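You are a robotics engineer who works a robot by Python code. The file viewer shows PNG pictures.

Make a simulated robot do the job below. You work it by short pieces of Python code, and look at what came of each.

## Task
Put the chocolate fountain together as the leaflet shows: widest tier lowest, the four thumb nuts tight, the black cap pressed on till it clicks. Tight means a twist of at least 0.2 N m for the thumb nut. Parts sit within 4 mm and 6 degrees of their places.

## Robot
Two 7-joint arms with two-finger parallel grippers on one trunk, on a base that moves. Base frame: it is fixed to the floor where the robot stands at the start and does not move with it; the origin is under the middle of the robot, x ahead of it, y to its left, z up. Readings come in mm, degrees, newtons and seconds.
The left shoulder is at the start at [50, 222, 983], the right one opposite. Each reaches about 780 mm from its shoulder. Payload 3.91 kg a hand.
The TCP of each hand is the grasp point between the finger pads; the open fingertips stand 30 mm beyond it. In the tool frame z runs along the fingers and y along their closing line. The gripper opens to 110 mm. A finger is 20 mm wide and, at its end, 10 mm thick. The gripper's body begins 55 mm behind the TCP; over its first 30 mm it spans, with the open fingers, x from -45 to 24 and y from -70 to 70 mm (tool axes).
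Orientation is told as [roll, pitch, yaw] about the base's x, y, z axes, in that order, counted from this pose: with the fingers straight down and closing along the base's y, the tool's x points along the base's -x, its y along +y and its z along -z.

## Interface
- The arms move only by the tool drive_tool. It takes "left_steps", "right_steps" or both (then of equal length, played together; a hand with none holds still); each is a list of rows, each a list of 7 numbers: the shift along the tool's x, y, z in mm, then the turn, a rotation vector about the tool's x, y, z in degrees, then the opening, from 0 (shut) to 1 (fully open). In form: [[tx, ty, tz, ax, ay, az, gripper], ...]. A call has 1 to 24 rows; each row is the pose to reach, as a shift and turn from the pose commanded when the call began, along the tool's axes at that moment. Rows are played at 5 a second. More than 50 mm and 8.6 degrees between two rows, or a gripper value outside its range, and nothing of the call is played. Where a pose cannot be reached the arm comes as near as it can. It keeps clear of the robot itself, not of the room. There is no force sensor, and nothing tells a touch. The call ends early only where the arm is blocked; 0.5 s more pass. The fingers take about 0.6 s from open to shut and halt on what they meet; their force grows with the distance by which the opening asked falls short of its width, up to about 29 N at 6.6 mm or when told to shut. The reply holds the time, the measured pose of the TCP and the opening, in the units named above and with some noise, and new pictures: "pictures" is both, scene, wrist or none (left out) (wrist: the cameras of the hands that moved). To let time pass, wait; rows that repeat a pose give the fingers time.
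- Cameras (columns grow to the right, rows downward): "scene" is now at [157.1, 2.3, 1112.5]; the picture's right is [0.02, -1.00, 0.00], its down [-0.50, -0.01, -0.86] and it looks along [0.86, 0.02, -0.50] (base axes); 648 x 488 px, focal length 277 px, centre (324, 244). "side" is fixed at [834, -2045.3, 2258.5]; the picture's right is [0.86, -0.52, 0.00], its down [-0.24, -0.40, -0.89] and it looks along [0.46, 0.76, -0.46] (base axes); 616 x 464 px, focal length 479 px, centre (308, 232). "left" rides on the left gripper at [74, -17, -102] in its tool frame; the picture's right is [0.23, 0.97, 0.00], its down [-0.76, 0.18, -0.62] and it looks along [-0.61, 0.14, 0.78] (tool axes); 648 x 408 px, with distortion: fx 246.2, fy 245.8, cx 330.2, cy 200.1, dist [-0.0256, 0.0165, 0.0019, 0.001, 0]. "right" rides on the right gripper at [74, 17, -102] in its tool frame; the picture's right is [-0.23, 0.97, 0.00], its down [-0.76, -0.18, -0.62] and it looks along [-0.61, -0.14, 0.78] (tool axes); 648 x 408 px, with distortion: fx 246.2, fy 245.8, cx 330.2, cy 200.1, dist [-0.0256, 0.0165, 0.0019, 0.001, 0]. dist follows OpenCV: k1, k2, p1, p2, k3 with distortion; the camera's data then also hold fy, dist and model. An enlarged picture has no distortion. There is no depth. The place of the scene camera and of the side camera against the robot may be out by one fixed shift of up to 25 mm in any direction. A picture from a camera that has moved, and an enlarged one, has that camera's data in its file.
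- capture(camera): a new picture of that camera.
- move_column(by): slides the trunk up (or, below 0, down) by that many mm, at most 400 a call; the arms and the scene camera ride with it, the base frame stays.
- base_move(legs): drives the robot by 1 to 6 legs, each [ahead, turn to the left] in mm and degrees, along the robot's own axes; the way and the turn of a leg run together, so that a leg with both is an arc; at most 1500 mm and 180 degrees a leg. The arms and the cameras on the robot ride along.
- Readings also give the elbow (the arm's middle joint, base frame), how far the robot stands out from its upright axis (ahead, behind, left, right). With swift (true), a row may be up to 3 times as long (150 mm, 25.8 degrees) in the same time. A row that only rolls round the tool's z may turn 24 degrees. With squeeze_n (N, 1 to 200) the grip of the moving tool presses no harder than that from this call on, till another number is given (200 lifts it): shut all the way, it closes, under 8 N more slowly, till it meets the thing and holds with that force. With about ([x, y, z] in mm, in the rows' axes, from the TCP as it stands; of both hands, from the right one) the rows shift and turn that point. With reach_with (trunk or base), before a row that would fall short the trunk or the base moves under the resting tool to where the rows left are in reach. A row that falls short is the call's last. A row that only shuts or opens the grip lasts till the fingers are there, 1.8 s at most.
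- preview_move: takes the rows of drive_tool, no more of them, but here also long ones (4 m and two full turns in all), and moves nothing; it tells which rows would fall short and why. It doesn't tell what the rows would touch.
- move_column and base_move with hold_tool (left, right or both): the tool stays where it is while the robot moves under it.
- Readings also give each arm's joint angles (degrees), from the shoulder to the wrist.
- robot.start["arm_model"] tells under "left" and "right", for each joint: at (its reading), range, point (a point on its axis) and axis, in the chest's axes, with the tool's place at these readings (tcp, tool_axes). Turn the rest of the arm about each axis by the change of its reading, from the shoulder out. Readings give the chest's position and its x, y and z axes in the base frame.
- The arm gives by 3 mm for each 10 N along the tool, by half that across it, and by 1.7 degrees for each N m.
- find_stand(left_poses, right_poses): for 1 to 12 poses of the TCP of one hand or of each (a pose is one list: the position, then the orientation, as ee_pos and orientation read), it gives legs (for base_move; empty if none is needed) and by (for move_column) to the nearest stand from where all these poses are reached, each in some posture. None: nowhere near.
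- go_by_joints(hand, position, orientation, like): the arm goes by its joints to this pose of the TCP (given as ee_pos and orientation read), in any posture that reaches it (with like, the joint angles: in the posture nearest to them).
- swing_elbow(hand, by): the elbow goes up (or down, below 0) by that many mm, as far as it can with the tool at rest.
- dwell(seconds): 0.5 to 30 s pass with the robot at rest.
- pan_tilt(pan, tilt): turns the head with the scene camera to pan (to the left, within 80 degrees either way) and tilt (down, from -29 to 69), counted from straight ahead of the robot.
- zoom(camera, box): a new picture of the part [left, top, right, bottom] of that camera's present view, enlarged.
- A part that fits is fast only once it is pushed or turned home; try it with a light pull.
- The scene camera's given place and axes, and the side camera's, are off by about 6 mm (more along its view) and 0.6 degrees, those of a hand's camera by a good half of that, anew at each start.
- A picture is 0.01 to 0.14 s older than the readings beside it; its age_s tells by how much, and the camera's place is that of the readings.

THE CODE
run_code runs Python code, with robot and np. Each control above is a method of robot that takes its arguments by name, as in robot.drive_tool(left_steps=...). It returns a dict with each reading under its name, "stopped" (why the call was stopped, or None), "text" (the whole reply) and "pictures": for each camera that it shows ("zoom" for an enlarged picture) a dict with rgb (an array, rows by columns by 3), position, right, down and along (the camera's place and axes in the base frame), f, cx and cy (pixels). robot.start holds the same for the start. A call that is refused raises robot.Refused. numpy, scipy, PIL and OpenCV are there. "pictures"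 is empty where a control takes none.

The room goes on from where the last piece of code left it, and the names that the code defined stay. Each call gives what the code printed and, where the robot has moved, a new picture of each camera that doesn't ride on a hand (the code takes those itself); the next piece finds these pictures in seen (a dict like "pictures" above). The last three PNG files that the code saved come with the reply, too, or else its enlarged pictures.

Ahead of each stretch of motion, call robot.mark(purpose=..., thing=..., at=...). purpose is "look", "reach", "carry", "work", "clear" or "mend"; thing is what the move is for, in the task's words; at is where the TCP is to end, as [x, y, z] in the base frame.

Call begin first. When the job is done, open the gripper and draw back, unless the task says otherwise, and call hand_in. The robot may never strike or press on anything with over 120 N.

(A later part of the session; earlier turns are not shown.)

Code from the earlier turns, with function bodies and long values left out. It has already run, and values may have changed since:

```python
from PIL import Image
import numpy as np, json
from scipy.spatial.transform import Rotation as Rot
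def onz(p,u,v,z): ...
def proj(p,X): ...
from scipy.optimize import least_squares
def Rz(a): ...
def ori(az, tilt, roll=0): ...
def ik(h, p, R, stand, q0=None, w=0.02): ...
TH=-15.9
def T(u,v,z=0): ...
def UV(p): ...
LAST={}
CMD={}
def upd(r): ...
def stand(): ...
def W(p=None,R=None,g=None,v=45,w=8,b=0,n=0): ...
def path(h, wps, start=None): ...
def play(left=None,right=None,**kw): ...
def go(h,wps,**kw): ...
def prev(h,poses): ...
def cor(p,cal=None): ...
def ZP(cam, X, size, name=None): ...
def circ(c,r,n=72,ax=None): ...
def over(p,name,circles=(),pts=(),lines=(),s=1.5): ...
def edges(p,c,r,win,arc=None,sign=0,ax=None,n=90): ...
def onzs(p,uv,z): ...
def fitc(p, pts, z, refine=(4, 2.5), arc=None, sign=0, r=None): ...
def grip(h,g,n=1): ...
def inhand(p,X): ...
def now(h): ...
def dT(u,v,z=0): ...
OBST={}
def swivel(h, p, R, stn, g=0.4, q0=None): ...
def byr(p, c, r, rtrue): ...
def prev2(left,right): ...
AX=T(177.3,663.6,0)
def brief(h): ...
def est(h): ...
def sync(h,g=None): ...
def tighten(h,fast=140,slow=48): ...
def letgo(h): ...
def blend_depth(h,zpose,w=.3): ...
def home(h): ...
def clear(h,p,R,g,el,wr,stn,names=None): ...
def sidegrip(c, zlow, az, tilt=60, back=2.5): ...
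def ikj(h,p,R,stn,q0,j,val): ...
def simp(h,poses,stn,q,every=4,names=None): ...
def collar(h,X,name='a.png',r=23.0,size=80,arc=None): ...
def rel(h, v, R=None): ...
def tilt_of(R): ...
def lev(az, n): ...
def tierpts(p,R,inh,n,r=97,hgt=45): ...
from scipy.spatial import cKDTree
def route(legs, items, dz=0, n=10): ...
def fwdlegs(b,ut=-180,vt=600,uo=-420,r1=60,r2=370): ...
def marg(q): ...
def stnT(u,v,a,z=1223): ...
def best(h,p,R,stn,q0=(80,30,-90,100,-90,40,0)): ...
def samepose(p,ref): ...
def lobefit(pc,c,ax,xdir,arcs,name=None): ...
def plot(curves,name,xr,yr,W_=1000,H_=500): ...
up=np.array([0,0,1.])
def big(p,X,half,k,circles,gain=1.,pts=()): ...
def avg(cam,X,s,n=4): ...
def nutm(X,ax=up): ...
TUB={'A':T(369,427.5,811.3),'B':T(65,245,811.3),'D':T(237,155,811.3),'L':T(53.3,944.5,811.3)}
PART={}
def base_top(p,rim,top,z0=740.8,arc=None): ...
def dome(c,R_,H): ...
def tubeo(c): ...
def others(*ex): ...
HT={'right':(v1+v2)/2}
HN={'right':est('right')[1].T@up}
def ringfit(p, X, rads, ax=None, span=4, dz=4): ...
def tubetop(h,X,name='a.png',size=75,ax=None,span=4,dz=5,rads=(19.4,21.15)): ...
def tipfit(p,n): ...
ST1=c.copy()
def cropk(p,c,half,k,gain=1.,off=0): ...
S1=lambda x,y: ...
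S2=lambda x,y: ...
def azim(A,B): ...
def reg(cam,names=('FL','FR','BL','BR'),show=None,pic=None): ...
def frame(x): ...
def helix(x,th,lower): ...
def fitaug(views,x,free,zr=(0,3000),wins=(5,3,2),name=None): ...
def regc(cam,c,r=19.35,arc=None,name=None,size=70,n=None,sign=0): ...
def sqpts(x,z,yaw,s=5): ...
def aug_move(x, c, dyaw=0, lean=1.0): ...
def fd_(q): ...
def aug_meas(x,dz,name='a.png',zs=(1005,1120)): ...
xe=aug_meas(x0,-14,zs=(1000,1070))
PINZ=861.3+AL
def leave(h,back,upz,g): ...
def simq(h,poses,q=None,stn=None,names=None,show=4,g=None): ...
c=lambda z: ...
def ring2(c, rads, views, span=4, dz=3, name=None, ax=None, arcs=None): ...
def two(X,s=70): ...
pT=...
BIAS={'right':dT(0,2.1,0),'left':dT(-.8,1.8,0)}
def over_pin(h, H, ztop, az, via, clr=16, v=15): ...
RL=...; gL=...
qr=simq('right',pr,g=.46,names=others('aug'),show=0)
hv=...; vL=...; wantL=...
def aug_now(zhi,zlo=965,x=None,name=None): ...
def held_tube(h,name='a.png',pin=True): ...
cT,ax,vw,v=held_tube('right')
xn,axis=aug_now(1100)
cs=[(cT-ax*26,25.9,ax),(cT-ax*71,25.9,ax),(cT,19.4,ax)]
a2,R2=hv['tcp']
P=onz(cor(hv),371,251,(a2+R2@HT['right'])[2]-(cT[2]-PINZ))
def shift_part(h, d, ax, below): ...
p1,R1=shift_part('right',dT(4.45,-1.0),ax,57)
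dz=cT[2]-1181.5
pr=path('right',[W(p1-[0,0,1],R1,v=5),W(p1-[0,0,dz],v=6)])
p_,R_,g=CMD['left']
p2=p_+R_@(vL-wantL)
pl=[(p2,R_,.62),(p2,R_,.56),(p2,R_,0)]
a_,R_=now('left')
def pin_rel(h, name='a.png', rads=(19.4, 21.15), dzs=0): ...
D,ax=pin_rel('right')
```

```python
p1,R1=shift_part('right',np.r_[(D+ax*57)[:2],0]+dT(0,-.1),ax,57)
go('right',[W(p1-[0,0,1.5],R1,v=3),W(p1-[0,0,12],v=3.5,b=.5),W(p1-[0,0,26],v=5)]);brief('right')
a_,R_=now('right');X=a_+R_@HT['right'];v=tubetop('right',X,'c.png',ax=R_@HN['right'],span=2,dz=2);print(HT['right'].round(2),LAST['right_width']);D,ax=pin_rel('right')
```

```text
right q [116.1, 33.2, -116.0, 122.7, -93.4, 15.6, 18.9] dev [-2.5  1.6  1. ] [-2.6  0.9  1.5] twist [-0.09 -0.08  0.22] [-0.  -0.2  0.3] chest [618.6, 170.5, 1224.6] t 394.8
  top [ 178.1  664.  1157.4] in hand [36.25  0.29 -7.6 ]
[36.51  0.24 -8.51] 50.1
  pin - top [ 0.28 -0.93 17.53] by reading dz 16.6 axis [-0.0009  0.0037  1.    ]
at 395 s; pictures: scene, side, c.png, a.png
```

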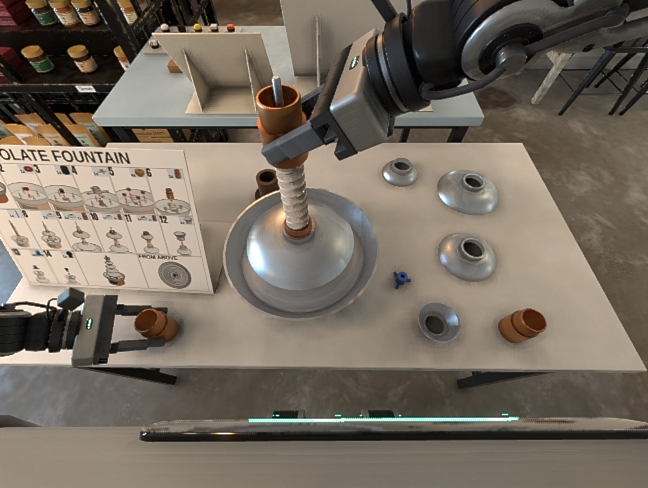

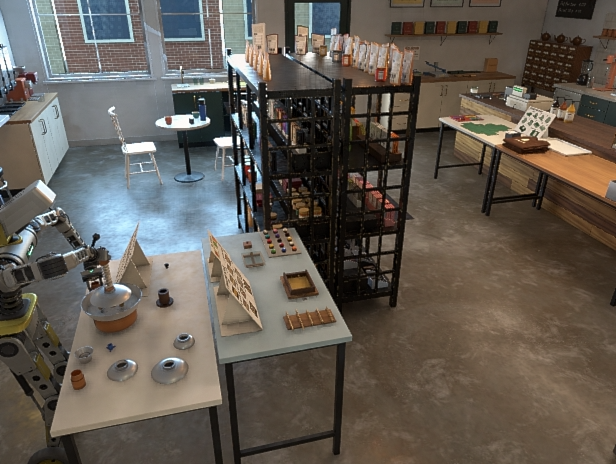

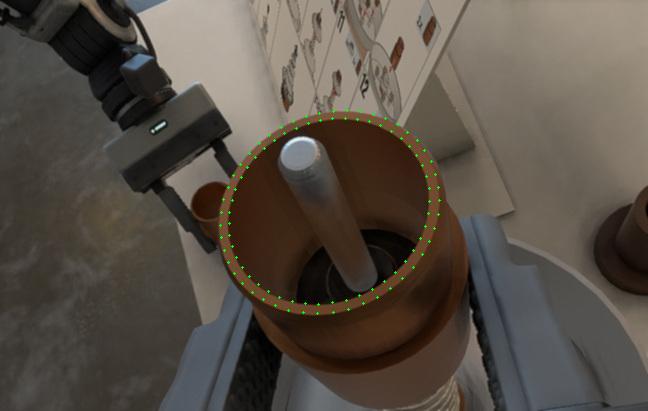

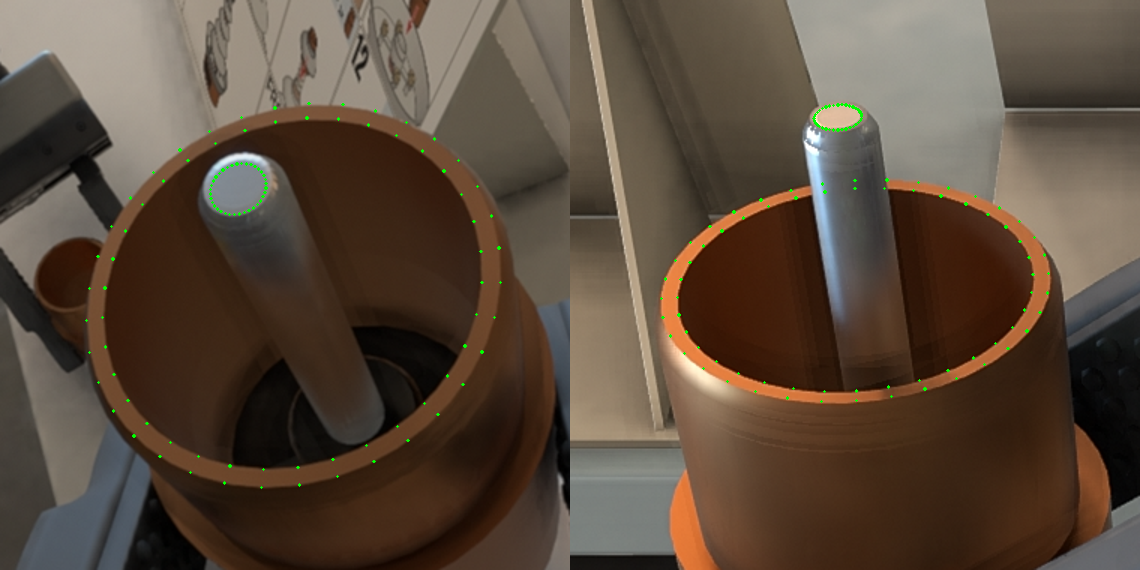

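```python
p1=CMD['right'][0]+dT(-.2,-.9);dz=1157.3-(ST1[2]+4+71)
go('right',[W(p1-[0,0,10],v=10,b=.5),W(p1-[0,0,dz-10],v=16,b=.5),W(p1-[0,0,dz],v=9)]);brief('right')
def tube_vs(h,low,name='b.png'):
    # the held tube's lower edge against the top of the tube below
    a_,R_=now(h);X=a_+R_@HT[h];ax=R_@HN[h];v=tubetop(h,X,'c.png',ax=ax,span=1.5,dz=1.5);vw=two(X-[0,0,50],130);cT=ring2(X+BIAS[h],(19.4,21.15),vw[:1],dz=.01,span=3,ax=ax);cB=cT-ax*71
    cs=[(cT-ax*26,25.9,ax),(cB,25.9,ax),(cT,19.4,ax),(low,21.15),(low-[0,0,14],26.9)];k=[(X-q['position'])@q['along']/q['f'] for q in vw]
    Image.fromarray(np.hstack([np.array(Image.fromarray(big(q,cB,int(42/m),700/(2*int(42/m)),cs,gain=1.2)).resize((700,700))) for q,m in zip(vw,k)])).save(name);print('  bottom',UV(cB),'below',UV(low),'axis',(Rz(TH).T@ax).round(4));return cB,ax
cB,ax=tube_vs('right',ST1)
```

```text
right q [87.7, 33.7, -112.2, 117.6, -130.2, 17.8, 31.3] dev [-2.4  1.   0.8] [-1.5  0.5  1.4] twist [-0.08 -0.05  0.21] [-0.  -0.2  0.2] chest [617.6, 171.9, 1221.2] t 397.2
  top [ 178.   662.6 1025.2] in hand [35.51  0.06 -7.17]
  ring [ 178.9  665.5 1026.8]
  bottom [178.9 665.2 955.8] below [176.8 664.3 951.1] axis [-0.0005  0.0038  1.    ]
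at 397 s; pictures: scene, side, c.png, b.png
```

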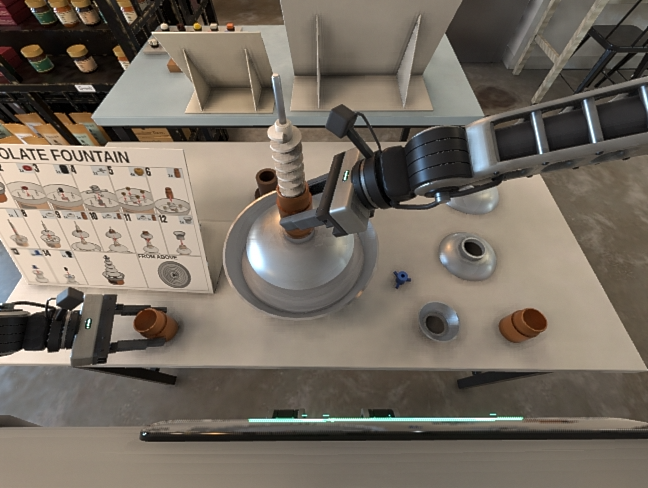

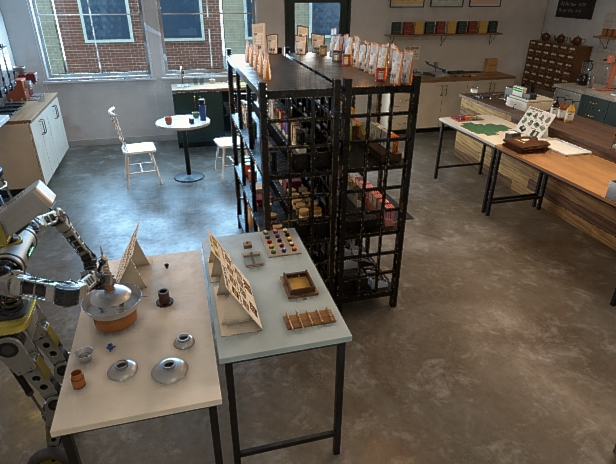

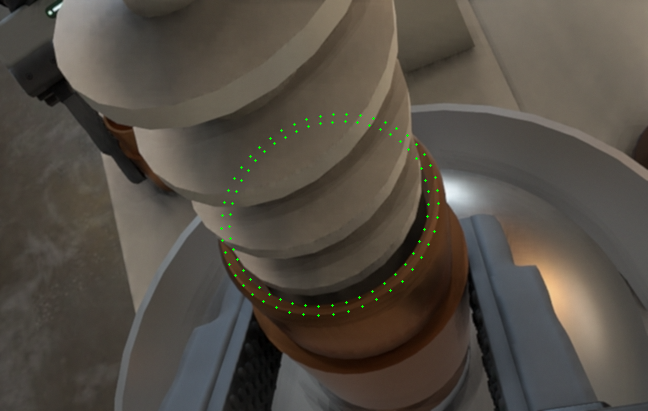

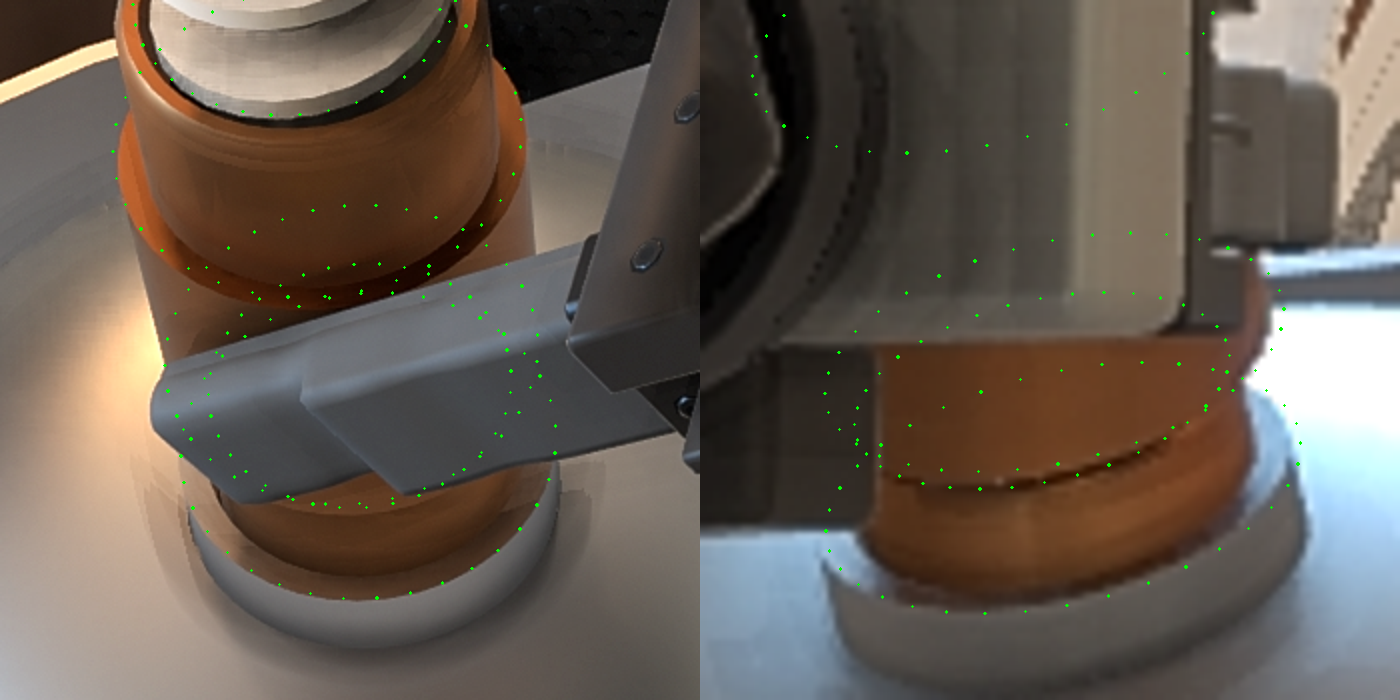

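```python
p1=CMD['right'][0]+dT(-.6,0);go('right',[W(p1-[0,0,3],v=3,b=.5),W(p1-[0,0,9],v=3.3,b=.5),W(p1-[0,0,20],v=5.5)]);brief('right')
cB,ax=tube_vs('right',ST1)
```

```text
right q [84.0, 33.6, -111.6, 115.9, -132.4, 17.2, 30.4] dev [-1.7  1.8  3. ] [-1.1  0.8  3.5] twist [ 0.2  -0.09  0.33] [ 0.2 -0.2  0.2] chest [617.2, 171.8, 1221.5] t 398.5
  top [ 177.9  663.  1008.7] in hand [36.38  0.21 -8.15]
  ring [ 179.1  664.9 1009. ]
  bottom [179.1 665.  938. ] below [176.8 664.3 951.1] axis [ 0.0003 -0.0012  1.    ]
at 399 s; pictures: scene, side, c.png, b.png
```

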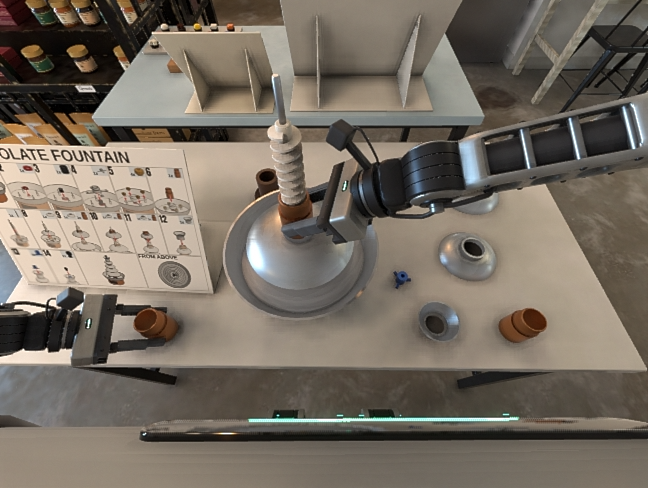

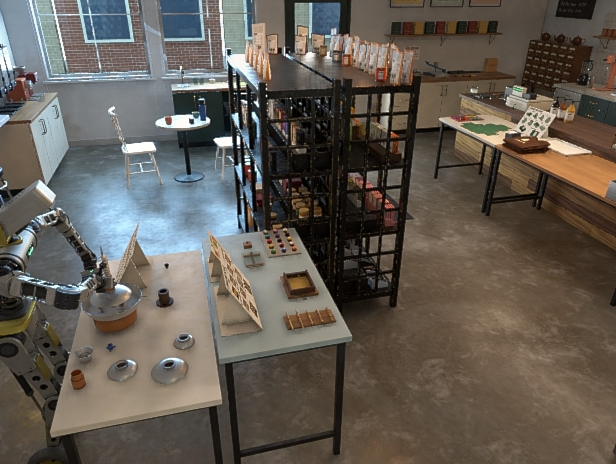

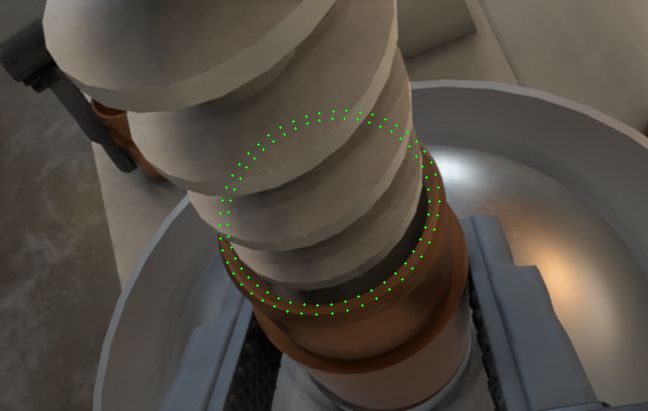

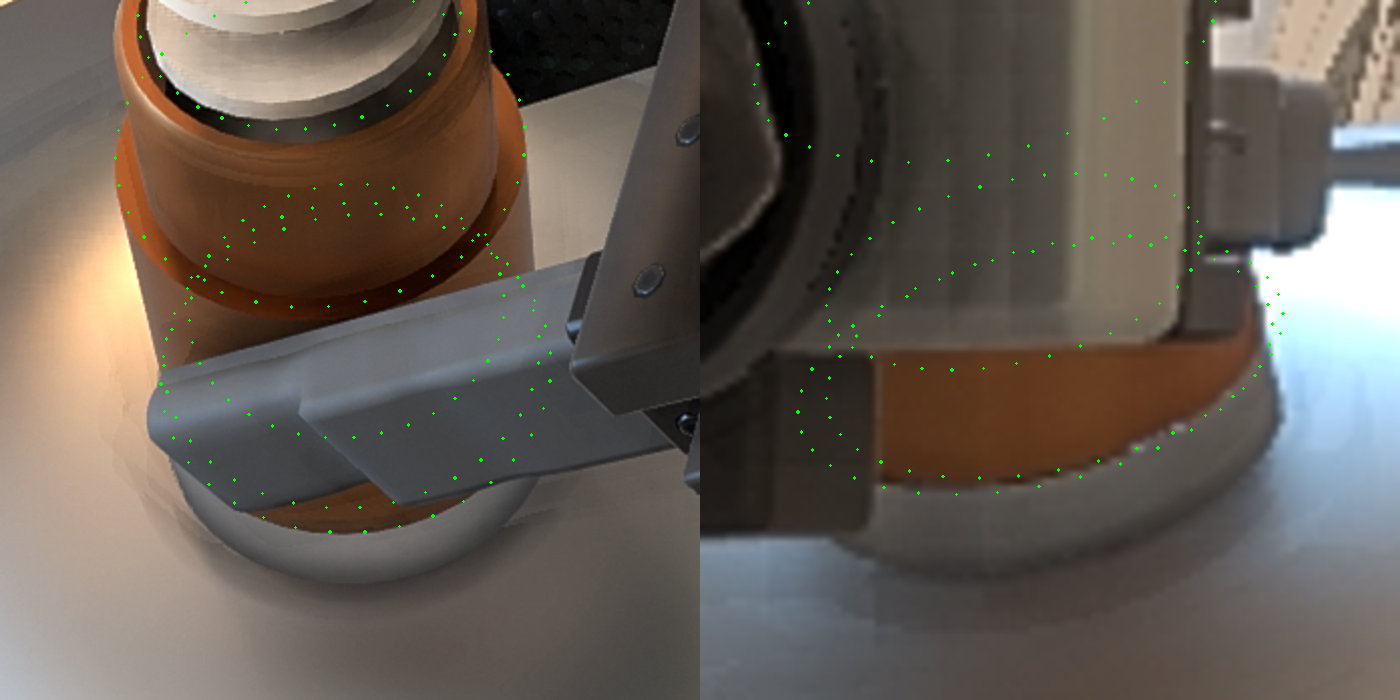

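```python
OBST['stack']=np.vstack([OBST['stack'],tubeo(np.r_[AX[:2],1008.5])]);sync('right');p0,R0,_=CMD['right']
def to_part(h,gP,RP,via,azv,gopen=.68,back=45,upz=22,pre=None,lead=None):
    p0,R0,_=CMD[h];lead=gP-RP[:,2]*45+[0,0,45] if lead is None else lead
    return [(p0,R0,gopen)]+path(h,[W(leave(h,back,upz,0),v=20,b=1),W(T(*via),ori(TH+azv,(tilt_of(R0)+tilt_of(RP))/2,180),v=45,b=2),W(lead,RP,v=44,b=1.5),W(pre,v=22)],start=(p0,R0,gopen))
for azp,azv,via in((18,55,(300,400,960)),(24,55,(300,400,960)),(28,60,(320,420,950)),(24,70,(320,420,950))):
    gP,RP=sidegrip(PART['t2'][0],PART['t2'][0][2]-8.8,azp,55,2.5);ps=to_part('right',gP,RP,via,azv,pre=gP+[0,0,7]);print('==',azp,azv);q=simq('right',ps,names=others('aug','t2','stack','tier1'),show=3);simq('right',ps[2:],names=['aug','stack','tier1'],show=0)
    q,e,el,wr=ik('right',gP,RP,stand(),q,w=.01);gQ,RQ=sidegrip(AX,1232,80,55,2.5)
    ps2=path('right',[W(gP+[0,0,60],v=25,b=1),W(T(330,330,1000),ori(TH+55,55,180),v=44,b=2),W(T(220,480,1245),ori(TH+75,55,180),v=44,b=2),W(gQ,RQ,v=40,b=1),W(gQ-[0,0,240],v=40)],start=(gP,RP,.47));simq('right',ps2,q,names=others('aug','t2','stack'),show=0)
```

```text
== 18 55
    0 [  84   34 -112  116 -132   17   30] 0.0 [ 111.  229. 1188.]
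    3 [  95   44 -122  122 -125   10   25] 0.0 [  82.  183. 1232.]
    6 [  86   60 -113  112  -76   13  -30] 0.0 [  21.  128. 1201.]
    9 [  72   66 -100   97  -59   14  -48] 0.0 [ -10.  112. 1175.]
    12 [ 63  63 -96  80 -53   5 -47] 0.0 [  -8.  119. 1150.]
    15 [ 49  52 -79  61 -47   8 -59] 0.0 [   8.  152. 1095.]
  n 18 end [ 44  43 -67  47 -45  14 -71] el [  22.  188. 1060.] err 0 step 39.0 margin 18.0 min j6 1.0 clear (70, 'bowl', 'f2', 6)
  n 16 end [ 44  43 -67  47 -45  14 -71] el [  22.  188. 1060.] err 0 step 40.0 margin 18.0 min j6 1.0 clear (15, 'stack', 'f2', 0)
  n 25 end [  84   37 -103  119 -113   24   12] el [ 104.  216. 1189.] err 0 step 11.0 margin 22.0 min j6 7.0 clear (55, 'tier1', 'f1', 24)
== 24 55
    0 [  84   34 -112  116 -132   17   30] 0.0 [ 111.  229. 1188.]
    3 [  95   44 -122  122 -125   10   25] 0.0 [  82.  183. 1232.]
    6 [  86   60 -113  112  -76   13  -30] 0.0 [  21.  128. 1201.]
    9 [ 70  66 -97  96 -57  16 -52] 0.0 [ -11.  112. 1171.]
    12 [ 55  63 -84  77 -45  14 -62] 0.0 [ -15.  121. 1135.]
    15 [ 46  51 -71  55 -40  18 -73] 0.0 [   7.  157. 1087.]
  n 18 end [ 45  41 -65  39 -38  23 -83] el [  30.  197. 1059.] err 0 step 39.0 margin 18.0 min j6 5.0 clear (70, 'bowl', 'f2', 6)
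  n 16 end [ 45  41 -65  39 -38  23 -83] el [  30.  197. 1059.] err 0 step 40.0 margin 18.0 min j6 5.0 clear (15, 'stack', 'f2', 0)
  n 25 end [  80   37  -99  119 -112   26   10] el [ 100.  214. 1177.] err 0 step 9.0 margin 22.0 min j6 18.0 clear (55, 'tier1', 'f1', 24)
== 28 60
    0 [  84   34 -112  116 -132   17   30] 0.0 [ 111.  229. 1188.]
    3 [  96   43 -124  121 -125    8   25] 0.0 [  86.  188. 1236.]
    6 [ 109   43 -146  107 -128  -12   35] 0.0 [  74.  182. 1277.]
    9 [ 101   50 -145   90 -142  -19   50] 0.0 [  57.  158. 1245.]
    12 [  89   54 -139   73 -135  -21   48] 0.0 [  44.  146. 1203.]
    15 [  76   45 -136   51 -129  -27   51] 0.0 [  65.  176. 1154.]
  n 18 end [  67   35 -136   33 -128  -33   58] el [  80.  217. 1110.] err 0 step 11.0 margin 1.0 min j6 1.0 clear (62, 'bowl', 'f2', 6)
  n 16 end [  67   35 -136   33 -128  -33   58] el [  80.  217. 1110.] err 0 step 11.0 margin 1.0 min j6 1.0 clear (15, 'stack', 'f2', 0)
  n 25 end [ 106   28 -128  119 -163    7   76] el [ 118.  254. 1284.] err 62.5 step 14.0 margin 1.0 min j6 1.0 clear (55, 'tier1', 'f1', 24)
== 24 70
    0 [  84   34 -112  116 -132   17   30] 0.0 [ 111.  229. 1188.]
    3 [  99   42 -126  120 -124    6   26] 0.0 [  89.  193. 1245.]
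    6 [ 72  57 -94 103 -61  27 -54] 0.0 [  28.  139. 1164.]
    9 [ 63  59 -85  85 -47  33 -71] 0.0 [  10.  132. 1145.]
    12 [ 55  61 -82  75 -42  20 -70] 0.0 [  -9.  125. 1132.]
    15 [ 49  54 -76  60 -37  16 -73] 0.0 [   3.  146. 1100.]
    18 [ 46  41 -67  39 -35  23 -85] 0.0 [  32.  196. 1061.]
  n 19 end [ 46  41 -67  39 -35  23 -85] el [  32.  196. 1061.] err 0 step 49.0 margin 21.0 min j6 6.0 clear (63, 'bowl', 'f2', 6)
  n 17 end [  65   39 -124   40 -134  -25   56] el [  70.  202. 1111.] err 0 step 16.0 margin 1.0 min j6 5.0 clear (15, 'stack', 'f2', 0)
  n 25 end [  85   36 -104  119 -113   22   14] el [ 105.  217. 1196.] err 0 step 9.0 margin 22.0 min j6 17.0 clear (55, 'tier1', 'f1', 24)
at 399 s; pictures: none, as the robot has not moved
```

```python
def to_part(h,gP,RP,via,azv,tv,gopen=.68,back=45,upz=22,pre=None,lead=None,dl=0,g2=None):
    p0,R0,_=CMD[h];lead=gP-RP[:,2]*45+[0,0,45] if lead is None else lead;azp=np.degrees(np.arctan2(RP[1,2],RP[0,2]))
    a0=np.degrees(np.arctan2(R0[1,2],R0[0,2]));sg=1 if h=='right' else -1
    return [(p0,R0,gopen)]+path(h,[W(leave(h,back,upz,0),ori(a0+sg*dl,tilt_of(R0)-dl*.4,180),v=20,b=1),W(T(*via),ori(TH+azv,tv,180),g2,v=45,b=2),W(lead,ori(azp+sg*5,tilt_of(RP)-4,180),v=44,b=1.5),W(pre,RP,v=22)],start=(p0,R0,gopen))
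for azp,azv,tv,dl in((25,60,42,0),(25,60,42,6),(25,70,45,6),(25,55,38,6)):
    gP,RP=sidegrip(PART['t2'][0],PART['t2'][0][2]-8.8,azp,55,2.5);ps=to_part('right',gP,RP,(305,410,960),azv,tv,pre=gP+[0,0,7],dl=dl);print('==',azp,azv,tv,dl);q=simq('right',ps,names=others('aug','t2','stack','tier1'),show=0);simq('right',ps[1:],names=['aug','stack','tier1'],show=0)
```

```text
== 25 60 42 0
  n 18 end [  63   40 -119   38 -144  -25   61] el [  66.  201. 1105.] err 26.3 step 26.0 margin 1.0 min j6 2.0 clear (68, 'bowl', 'f2', 6)
  n 17 end [  63   40 -119   38 -144  -25   61] el [  66.  201. 1105.] err 26.3 step 26.0 margin 1.0 min j6 2.0 clear (11, 'stack', 'f2', 0)
== 25 60 42 6
  n 18 end [  63   40 -119   38 -144  -25   61] el [  66.  201. 1105.] err 26.3 step 33.0 margin 1.0 min j6 2.0 clear (68, 'bowl', 'f2', 6)
  n 17 end [  63   40 -119   38 -144  -25   61] el [  66.  201. 1105.] err 26.3 step 33.0 margin 1.0 min j6 2.0 clear (12, 'stack', 'f1', 0)
== 25 70 45 6
  n 18 end [ 47  41 -71  38 -29  24 -89] el [  35.  197. 1065.] err 0 step 48.0 margin 16.0 min j6 2.0 clear (69, 'bowl', 'f2', 6)
  n 17 end [ 47  41 -71  38 -29  24 -89] el [  35.  197. 1065.] err 0 step 48.0 margin 16.0 min j6 2.0 clear (12, 'stack', 'f1', 0)
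== 25 55 38 6
  n 18 end [ 47  40 -69  38 -32  24 -87] el [  34.  198. 1063.] err 0 step 42.0 margin 16.0 min j6 2.0 clear (67, 'bowl', 'f2', 6)
  n 17 end [ 47  40 -69  38 -32  24 -87] el [  34.  198. 1063.] err 0 step 42.0 margin 16.0 min j6 2.0 clear (12, 'stack', 'f1', 0)
at 399 s; pictures: none, as the robot has not moved
```

```python
swivel('right',p0,R0,stand(),g=.68)
for j3 in(-80,-65,-50):
    q0,e,el,wr=ikj('right',p0,R0,stand(),np.array(LAST['right_joint angles']),2,j3);print('=====',q0,UV(el).round(),LAST['right_elbow'][2])
    for azp,azv,tv,dl in((25,58,55,0),(25,65,55,0)):
        gP,RP=sidegrip(PART['t2'][0],PART['t2'][0][2]-8.8,azp,55,2.5);ps=to_part('right',gP,RP,(305,410,960),azv,tv,pre=gP+[0,0,7],dl=dl);q=simq('right',ps,q0,names=others('aug','t2','stack','tier1'),show=0)
    q,e,el,wr=ik('right',gP,RP,stand(),q,w=.01);gQ,RQ=sidegrip(AX,1232,80,55,2.5)
    ps2=path('right',[W(gP+[0,0,60],v=25,b=1),W(T(330,330,1000),ori(TH+55,55,180),v=44,b=2),W(T(220,480,1245),ori(TH+75,55,180),v=44,b=2),W(gQ,RQ,v=40,b=1),W(gQ-[0,0,240],v=40)],start=(gP,RP,.47));simq('right',ps2,q,names=others('aug','t2','stack'),show=0)
```

```text
[  52.   35.  -75.  116. -119.   40.   -3.] 0.0 el [  58.  221. 1068.] (11, 'stack', 'f2')
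   [  63.   37.  -88.  116. -119.   32.    4.] 0.0 el [  79.  216. 1108.] (11, 'stack', 'f2')
   [  74.   36. -100.  116. -123.   24.   14.] 0.0 el [  96.  219. 1148.] (11, 'stack', 'f2')
   [  84.   34. -112.  116. -132.   17.   30.] 0.0 el [ 111.  229. 1188.] (11, 'stack', 'f2')
   [  94.   29. -123.  116. -158.   11.   62.] 0.0 el [ 122.  247. 1228.] (11, 'stack', 'f2')
===== [  56.   36.  -80.  116. -119.   37.   -0.] [  66.  218. 1084.] 1187.0
  n 18 end [ 41  38 -50  38 -55  28 -79] el [  26.  206. 1045.] err 0 step 8.0 margin 23.0 min j6 26.0 clear (69, 'bowl', 'f2', 6)
  n 18 end [ 41  38 -49  38 -56  28 -78] el [  25.  207. 1045.] err 0 step 11.0 margin 23.0 min j6 27.0 clear (69, 'bowl', 'f2', 6)
  n 25 end [  66   37  -83  119 -112   37    1] el [  83.  213. 1121.] err 0 step 10.0 margin 22.0 min j6 24.0 clear (55, 'tier1', 'f1', 24)
===== [  43.   33.  -65.  116. -119.   47.   -9.] [  38.  232. 1037.] 1187.0
  n 18 end [ 38  35 -38  38 -68  31 -75] el [  21.  214. 1034.] err 0 step 8.0 margin 23.0 min j6 31.0 clear (69, 'bowl', 'f2', 6)
  n 18 end [ 38  35 -37  38 -70  32 -75] el [  21.  215. 1033.] err 0 step 8.0 margin 23.0 min j6 32.0 clear (69, 'bowl', 'f2', 6)
  n 25 end [  54   35  -70  119 -113   46   -4] el [  66.  222. 1079.] err 0 step 11.0 margin 22.0 min j6 29.0 clear (55, 'tier1', 'f1', 24)
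===== [  30.   26.  -50.  116. -122.   59.  -18.] [  4. 262. 990.] 1187.0
  n 18 end [ 35  30 -19  38 -87  37 -73] el [  18.  232. 1018.] err 0 step 8.0 margin 23.0 min j6 37.0 clear (69, 'bowl', 'f2', 6)
  n 18 end [ 35  30 -19  38 -87  37 -73] el [  18.  232. 1018.] err 0 step 8.0 margin 23.0 min j6 37.0 clear (69, 'bowl', 'f2', 6)
  n 25 end [  44   31  -58  119 -115   55   -9] el [  45.  239. 1039.] err 0 step 11.0 margin 22.0 min j6 37.0 clear (55, 'tier1', 'f1', 24)
at 399 s; pictures: none, as the robot has not moved
```

```python
gP,RP=sidegrip(PART['t2'][0],PART['t2'][0][2]-8.8,25,55,2.5);robot.mark(purpose='clear',thing='copper tube',at=leave('right',45,22,0).round().tolist())
play(right=grip('right',.68));r=upd(robot.swing_elbow(hand='right',by=-130));sync('right');print(LAST['right_joint angles'])
ps=to_part('right',gP,RP,(305,410,960),58,55,pre=gP+[0,0,8])[1:];simq('right',ps,names=others('aug','t2','stack','tier1'),show=0);simq('right',ps,names=['t2'],show=0);prev('right',ps)
robot.mark(purpose='reach',thing='second tier',at=gP.round().tolist());play(right=ps);brief('right')
def collar2(h,X,name='a.png',span=6,dz=4,size=85):
    p=ZP(h,X,size);c=ringfit(p,X,(23,26.9),None,span,dz);c,r_,e=fitc(p,proj(cor(p),circ(c,23,16)),c[2],refine=(3,2));c2=byr(p,c,r_,23.);over(p,name,circles=[(c2,23),(c2,26.9)],s=1);v=inhand(p,c2);print('  collar',UV(c2),round(e,3),'in hand',v.round(2),'rel',rel(h,v));return v
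want=RP.T@(PART['t2'][0]-gP);v=collar2('right',PART['t2'][0]);print(want,PART['t2'][0][2])
vw=two(np.r_[AX[:2],985],110);ST2=ring2(np.r_[AX[:2],1008.5],(19.4,21.15),vw,name='b.png',span=2,dz=2)
```

```text
[49.9, 34.9, -73.5, 115.7, -119.0, 41.2, -4.4]
  n 17 end [ 40  37 -46  39 -60  29 -77] el [  23.  207. 1041.] err 0 step 8.0 margin 23.0 min j6 28.0 clear (68, 'bowl', 'f2', 5)
  n 17 end [ 40  37 -46  39 -60  29 -77] el [  23.  207. 1041.] err 0 step 8.0 margin 23.0 min j6 28.0 clear (10, 't2', 'f1', 16)
every row is in reach
  right q [38.9, 37.7, -44.7, 39.9, -61.8, 28.7, -75.2] dev [ 0.2 -0.   1.3] [-0.5 -0.2  1.8] twist [ 0.03 -0.03 -0.2 ] [-0.1 -0.2 -0.4] chest [617.5, 171.9, 1221.3] t 404.4
  collar [436.4 236.6 780.7] 0.022 in hand [-10.44  -0.08  30.15] rel [-0.13  0.08 -0.44]
[-4.2254031   0.         22.90464725] 780.5768649411893
  ring [ 178.1  664.7 1007.9]
at 404 s; pictures: scene, side, a.png, b.png
```

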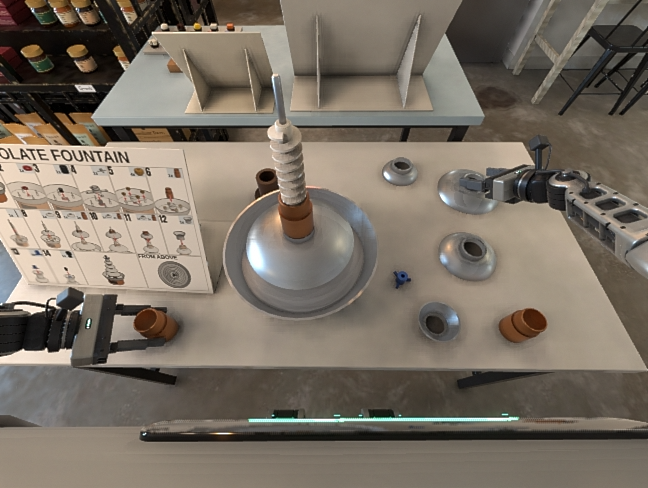

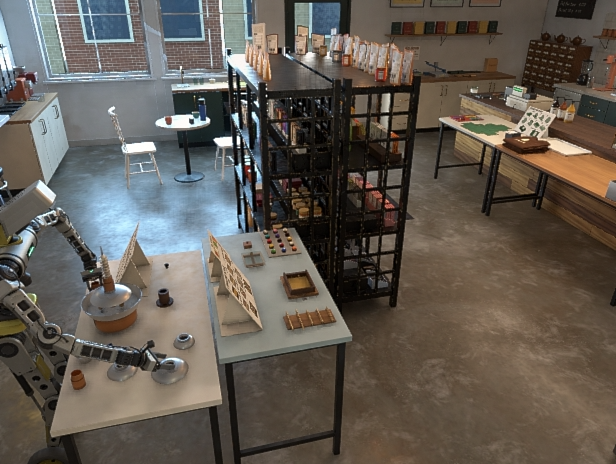

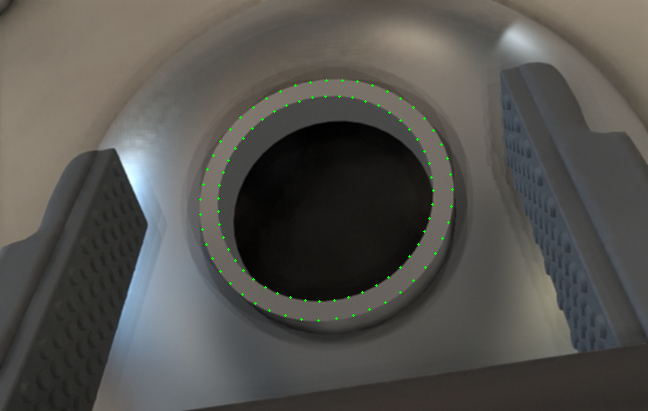

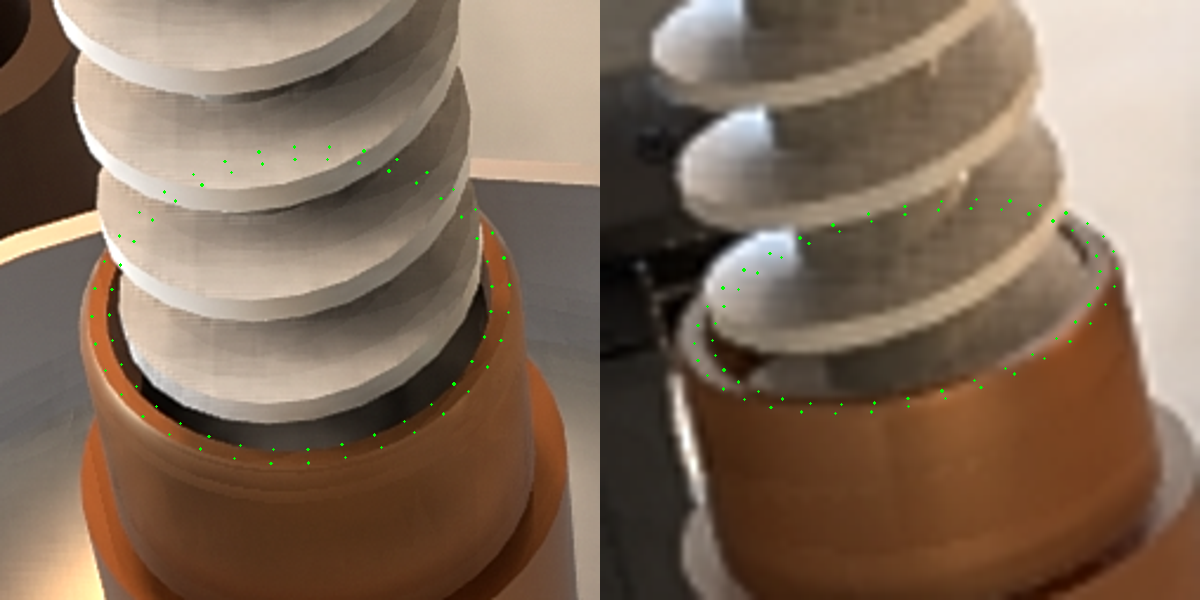

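```python
ST2=T(177.2,664.5,1008.7);p_,R_,g=CMD['right'];p2=p_+R_@(v-want)
play(right=[((p_+2*p2)/3,R_,.64),(p2,R_,.6),(p2,R_,.55),(p2,R_,0)]);brief('right');print(LAST['right_width'])
a_,R_=now('right');HT['right']=collar2('right',a_+R_@want,span=3,dz=3);HN['right']=est('right')[1].T@up
```

```text
right q [39.5, 35.1, -42.9, 35.4, -60.6, 30.1, -79.5] dev [-1.1 -0.2  2. ] [-1.2 -0.7  2.9] twist [ 0.15 -0.05 -0.08] [ 0.1 -0.2 -0.3] chest [617.6, 171.9, 1221.3] t 406.2
53.4
  collar [435.1 236.3 780.8] 0.019 in hand [-4.7  -0.17 23.25] rel [-2.51  0.16  8.21]
at 406 s; pictures: scene, side, a.png
```

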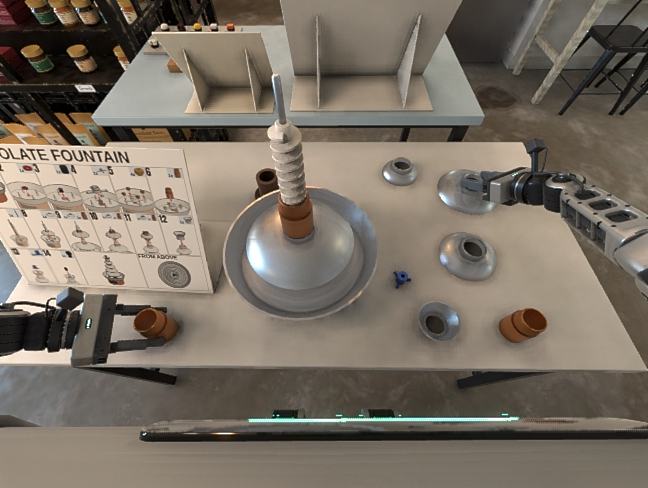

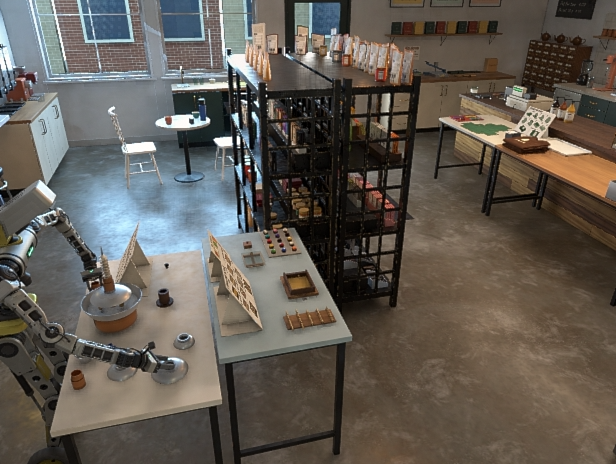

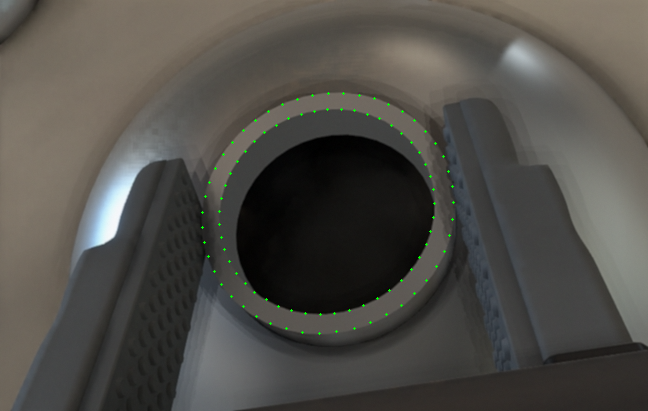

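```python
def carry(h,H,Rr,ztop,az,via0,az0,via,v=15):
    p0,R0,_=CMD[h];w=[W(p0+[0,0,22],v=11,b=.5),W(p0+[0,0,70],v=30,b=1),W(T(*via0),lev(TH+az0,HN[h]),v=45,b=2)]
    w2=over_pin(h,H,ztop,az,via,v=v);w2[0]['R']=lev(TH+az0+(az-az0)*.85,HN[h]);ps=path(h,w+w2)
    K=cKDTree(np.vstack([OBST[k] for k in OBST if k in('aug','bowl','stack','tier1','tier2','tier3','tier4','leaflet')]));d=[]
    for p,R,g in ps: c=p+R@HT[h];d.append(round(K.query(np.vstack([circ(c-[0,0,H],Rr,48),circ(c,Rr if Rr<45 else 27,24)]))[0].min()))
    print('  load clearance',d);return ps
OBST.pop('t2');ps=carry('right',40.3,80.3,1146,78,(340,320,1000),52,(225,500));simq('right',ps,g=.48,show=0,names=others('aug'));prev('right',ps)
robot.mark(purpose='carry',thing='second tier',at=(ps[-1][0]-[0,0,151]).round().tolist());play(right=ps);brief('right')
a_,R_=now('right');v=collar2('right',a_+R_@HT['right'],'c.png',span=2,dz=2)
def pin_rel(h,name='a.png',rads=(19.4,21.15),dzs=0,size=60,span=5,cams=None):
    a_,R_=now(h);X=a_+R_@HT[h];ax=R_@HN[h];A=np.zeros((3,3));b=np.zeros(3);ims=[]
    for cam in cams or(h,'scene'):
        p=avg(cam,X+[0,0,(PINZ-X[2])/3],size,2);X0=X if cam==h else X+BIAS[h]
        c=ringfit(p,X0,rads,ax,span=1.5 if cam==h else 3,dz=.01);g0=np.r_[(pT-(BIAS[h] if cam==h else 0))[:2],PINZ];c2=ringfit(p,g0,(2.45,2.9),span=span,dz=.01)
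        d=c2-cor(p)['position'];d/=np.linalg.norm(d);M=np.eye(3)-np.outer(d,d);A+=M;b+=M@(c2-c);ims.append(np.array(Image.fromarray(big(p,(c+c2)/2,200,1.5,[(c,r,ax) for r in rads]+[(c2,2.45)]))))
    D=np.linalg.solve(A,b);Image.fromarray(np.hstack(ims)).save(name);print('  pin - top',(Rz(TH).T@D).round(2),'by reading dz',round(PINZ-X[2],1),'axis',(Rz(TH).T@ax).round(4));return D,ax
D,ax=pin_rel('right',rads=(23,26.9),size=85)
```

```text
load clearance [306, 301, 291, 269, 234, 202, 176, 160, 157, 166, 179, 150, 123, 100, 77, 46, 21, 28, 50, 64, 59, 47, 35, 25, 21, 20, 19]
  n 27 end [ 78  35 -66 122 -98  55  10] el [ 106.  225. 1175.] err 0 step 10.0 margin 22.0 min j6 26.0 clear (87, 't3', 'body', 0)
every row is in reach
  right q [80.2, 35.5, -69.1, 122.6, -98.4, 52.5, 11.1] dev [-0.3  0.5  0. ] [-0.9 -0.3 -0.4] twist [ 0.07 -0.21 -0.19] [-0.  -0.4 -0.2] chest [617.7, 171.6, 1221.5] t 412.6
  collar [ 177.6  662.9 1146.4] 0.027 in hand [-4.49 -0.1  23.06] rel [-2.57  0.12  8.48]
  pin - top [ 0.91  0.06 28.79] by reading dz 28.7 axis [-0.0032 -0.0022  1.    ]
at 413 s; pictures: scene, side, c.png, a.png
```

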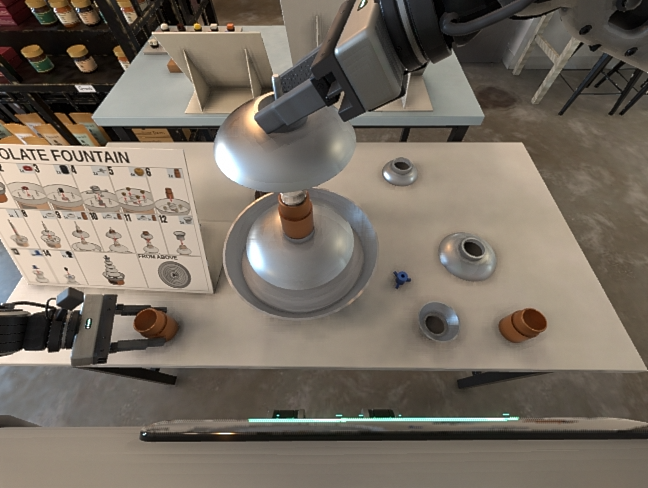

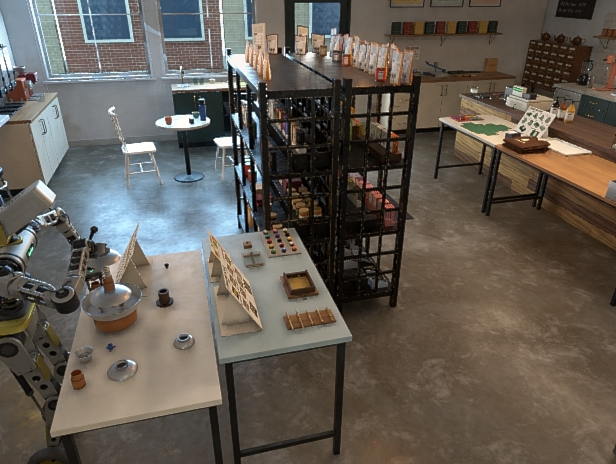

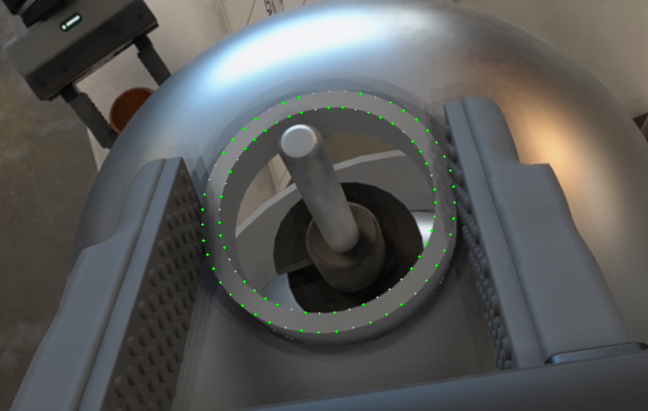

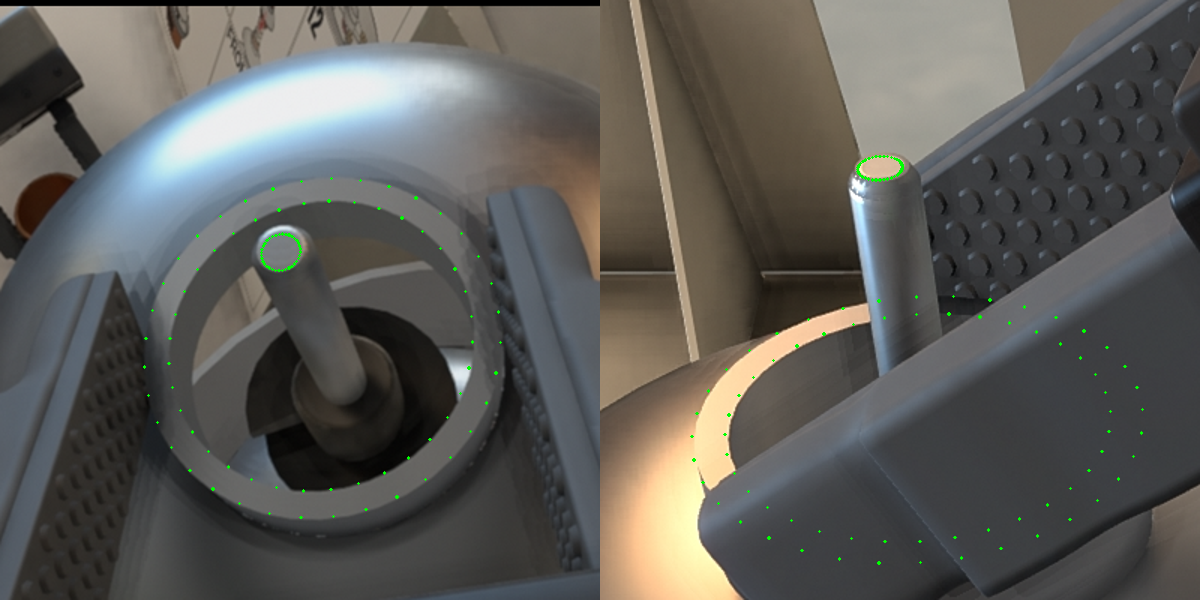

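```python
p1,R1=shift_part('right',np.r_[D[:2],0]+dT(-.4,0),ax,6);dz=(PINZ-D[2])-(ST2[2]+16.5)
go('right',[W(p1-[0,0,14],R1,v=14,b=.5),W(p1-[0,0,dz-12],v=19,b=.5),W(p1-[0,0,dz],v=10)]);brief('right')
def tier_vs(h,Rr,H,low,name='b.png'):
    a_,R_=now(h);X=a_+R_@HT[h]+BIAS[h];ax=R_@HN[h];vw=two(X-[0,0,25],2.1*Rr);c=X-ax*(H-.5);E=[]
    for w in(5,3,2):
        E=[(p,edges(p,c,Rr,w if i==0 else w/1.5,[(350,190)] if i==0 else [(345,175)],0,ax,n=120)) for i,p in enumerate(vw)]
        def f(y): return np.r_[np.concatenate([np.hypot(*(onzs(p,e,y[2])[:,:2]-y[:2]).T)-Rr for p,e in E]),.5*(y[2]-(X[2]-H+.5))]
        s=least_squares(f,c,loss='cauchy',f_scale=.3);c=s.x
    cT=c+ax*(H-.5);print('  by rim',UV(cT),'err',np.median(abs(s.fun)).round(2),[len(e) for p,e in E],'by hand',UV(X),'below',UV(low),'axis',(Rz(TH).T@ax).round(4))
    cs=[(c,Rr,ax),(cT,23,ax),(cT,26.9,ax)];k=[(X-q['position'])@q['along']/q['f'] for q in vw]
    Image.fromarray(np.hstack([np.array(Image.fromarray(big(q,c,int(Rr*1.15/m),700/(2*int(Rr*1.15/m)),cs,gain=1.1)).resize((700,700))) for q,m in zip(vw,k)])).save(name);return cT,ax
cC,ax=tier_vs('right',80.3,40.3,ST2);ZP('right',cC-BIAS['right'],70,'a.png')
```

```text
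right q [64.8, 37.3, -77.3, 121.1, -113.2, 42.5, 5.8] dev [ 0.7 -1.2 -0.8] [ 0.4 -2.6 -0.2] twist [ 0.15  0.08 -0.27] [ 0.2 -0.1 -0.3] chest [617.8, 171.6, 1221.5] t 414.4
  by rim [ 179.4  663.3 1024.9] err 0.14 [62, 49] by hand [ 179.3  663.8 1024.4] below [ 177.2  664.5 1008.7] axis [0.0053 0.0002 1.    ]
at 414 s; pictures: scene, side, b.png, a.png
```

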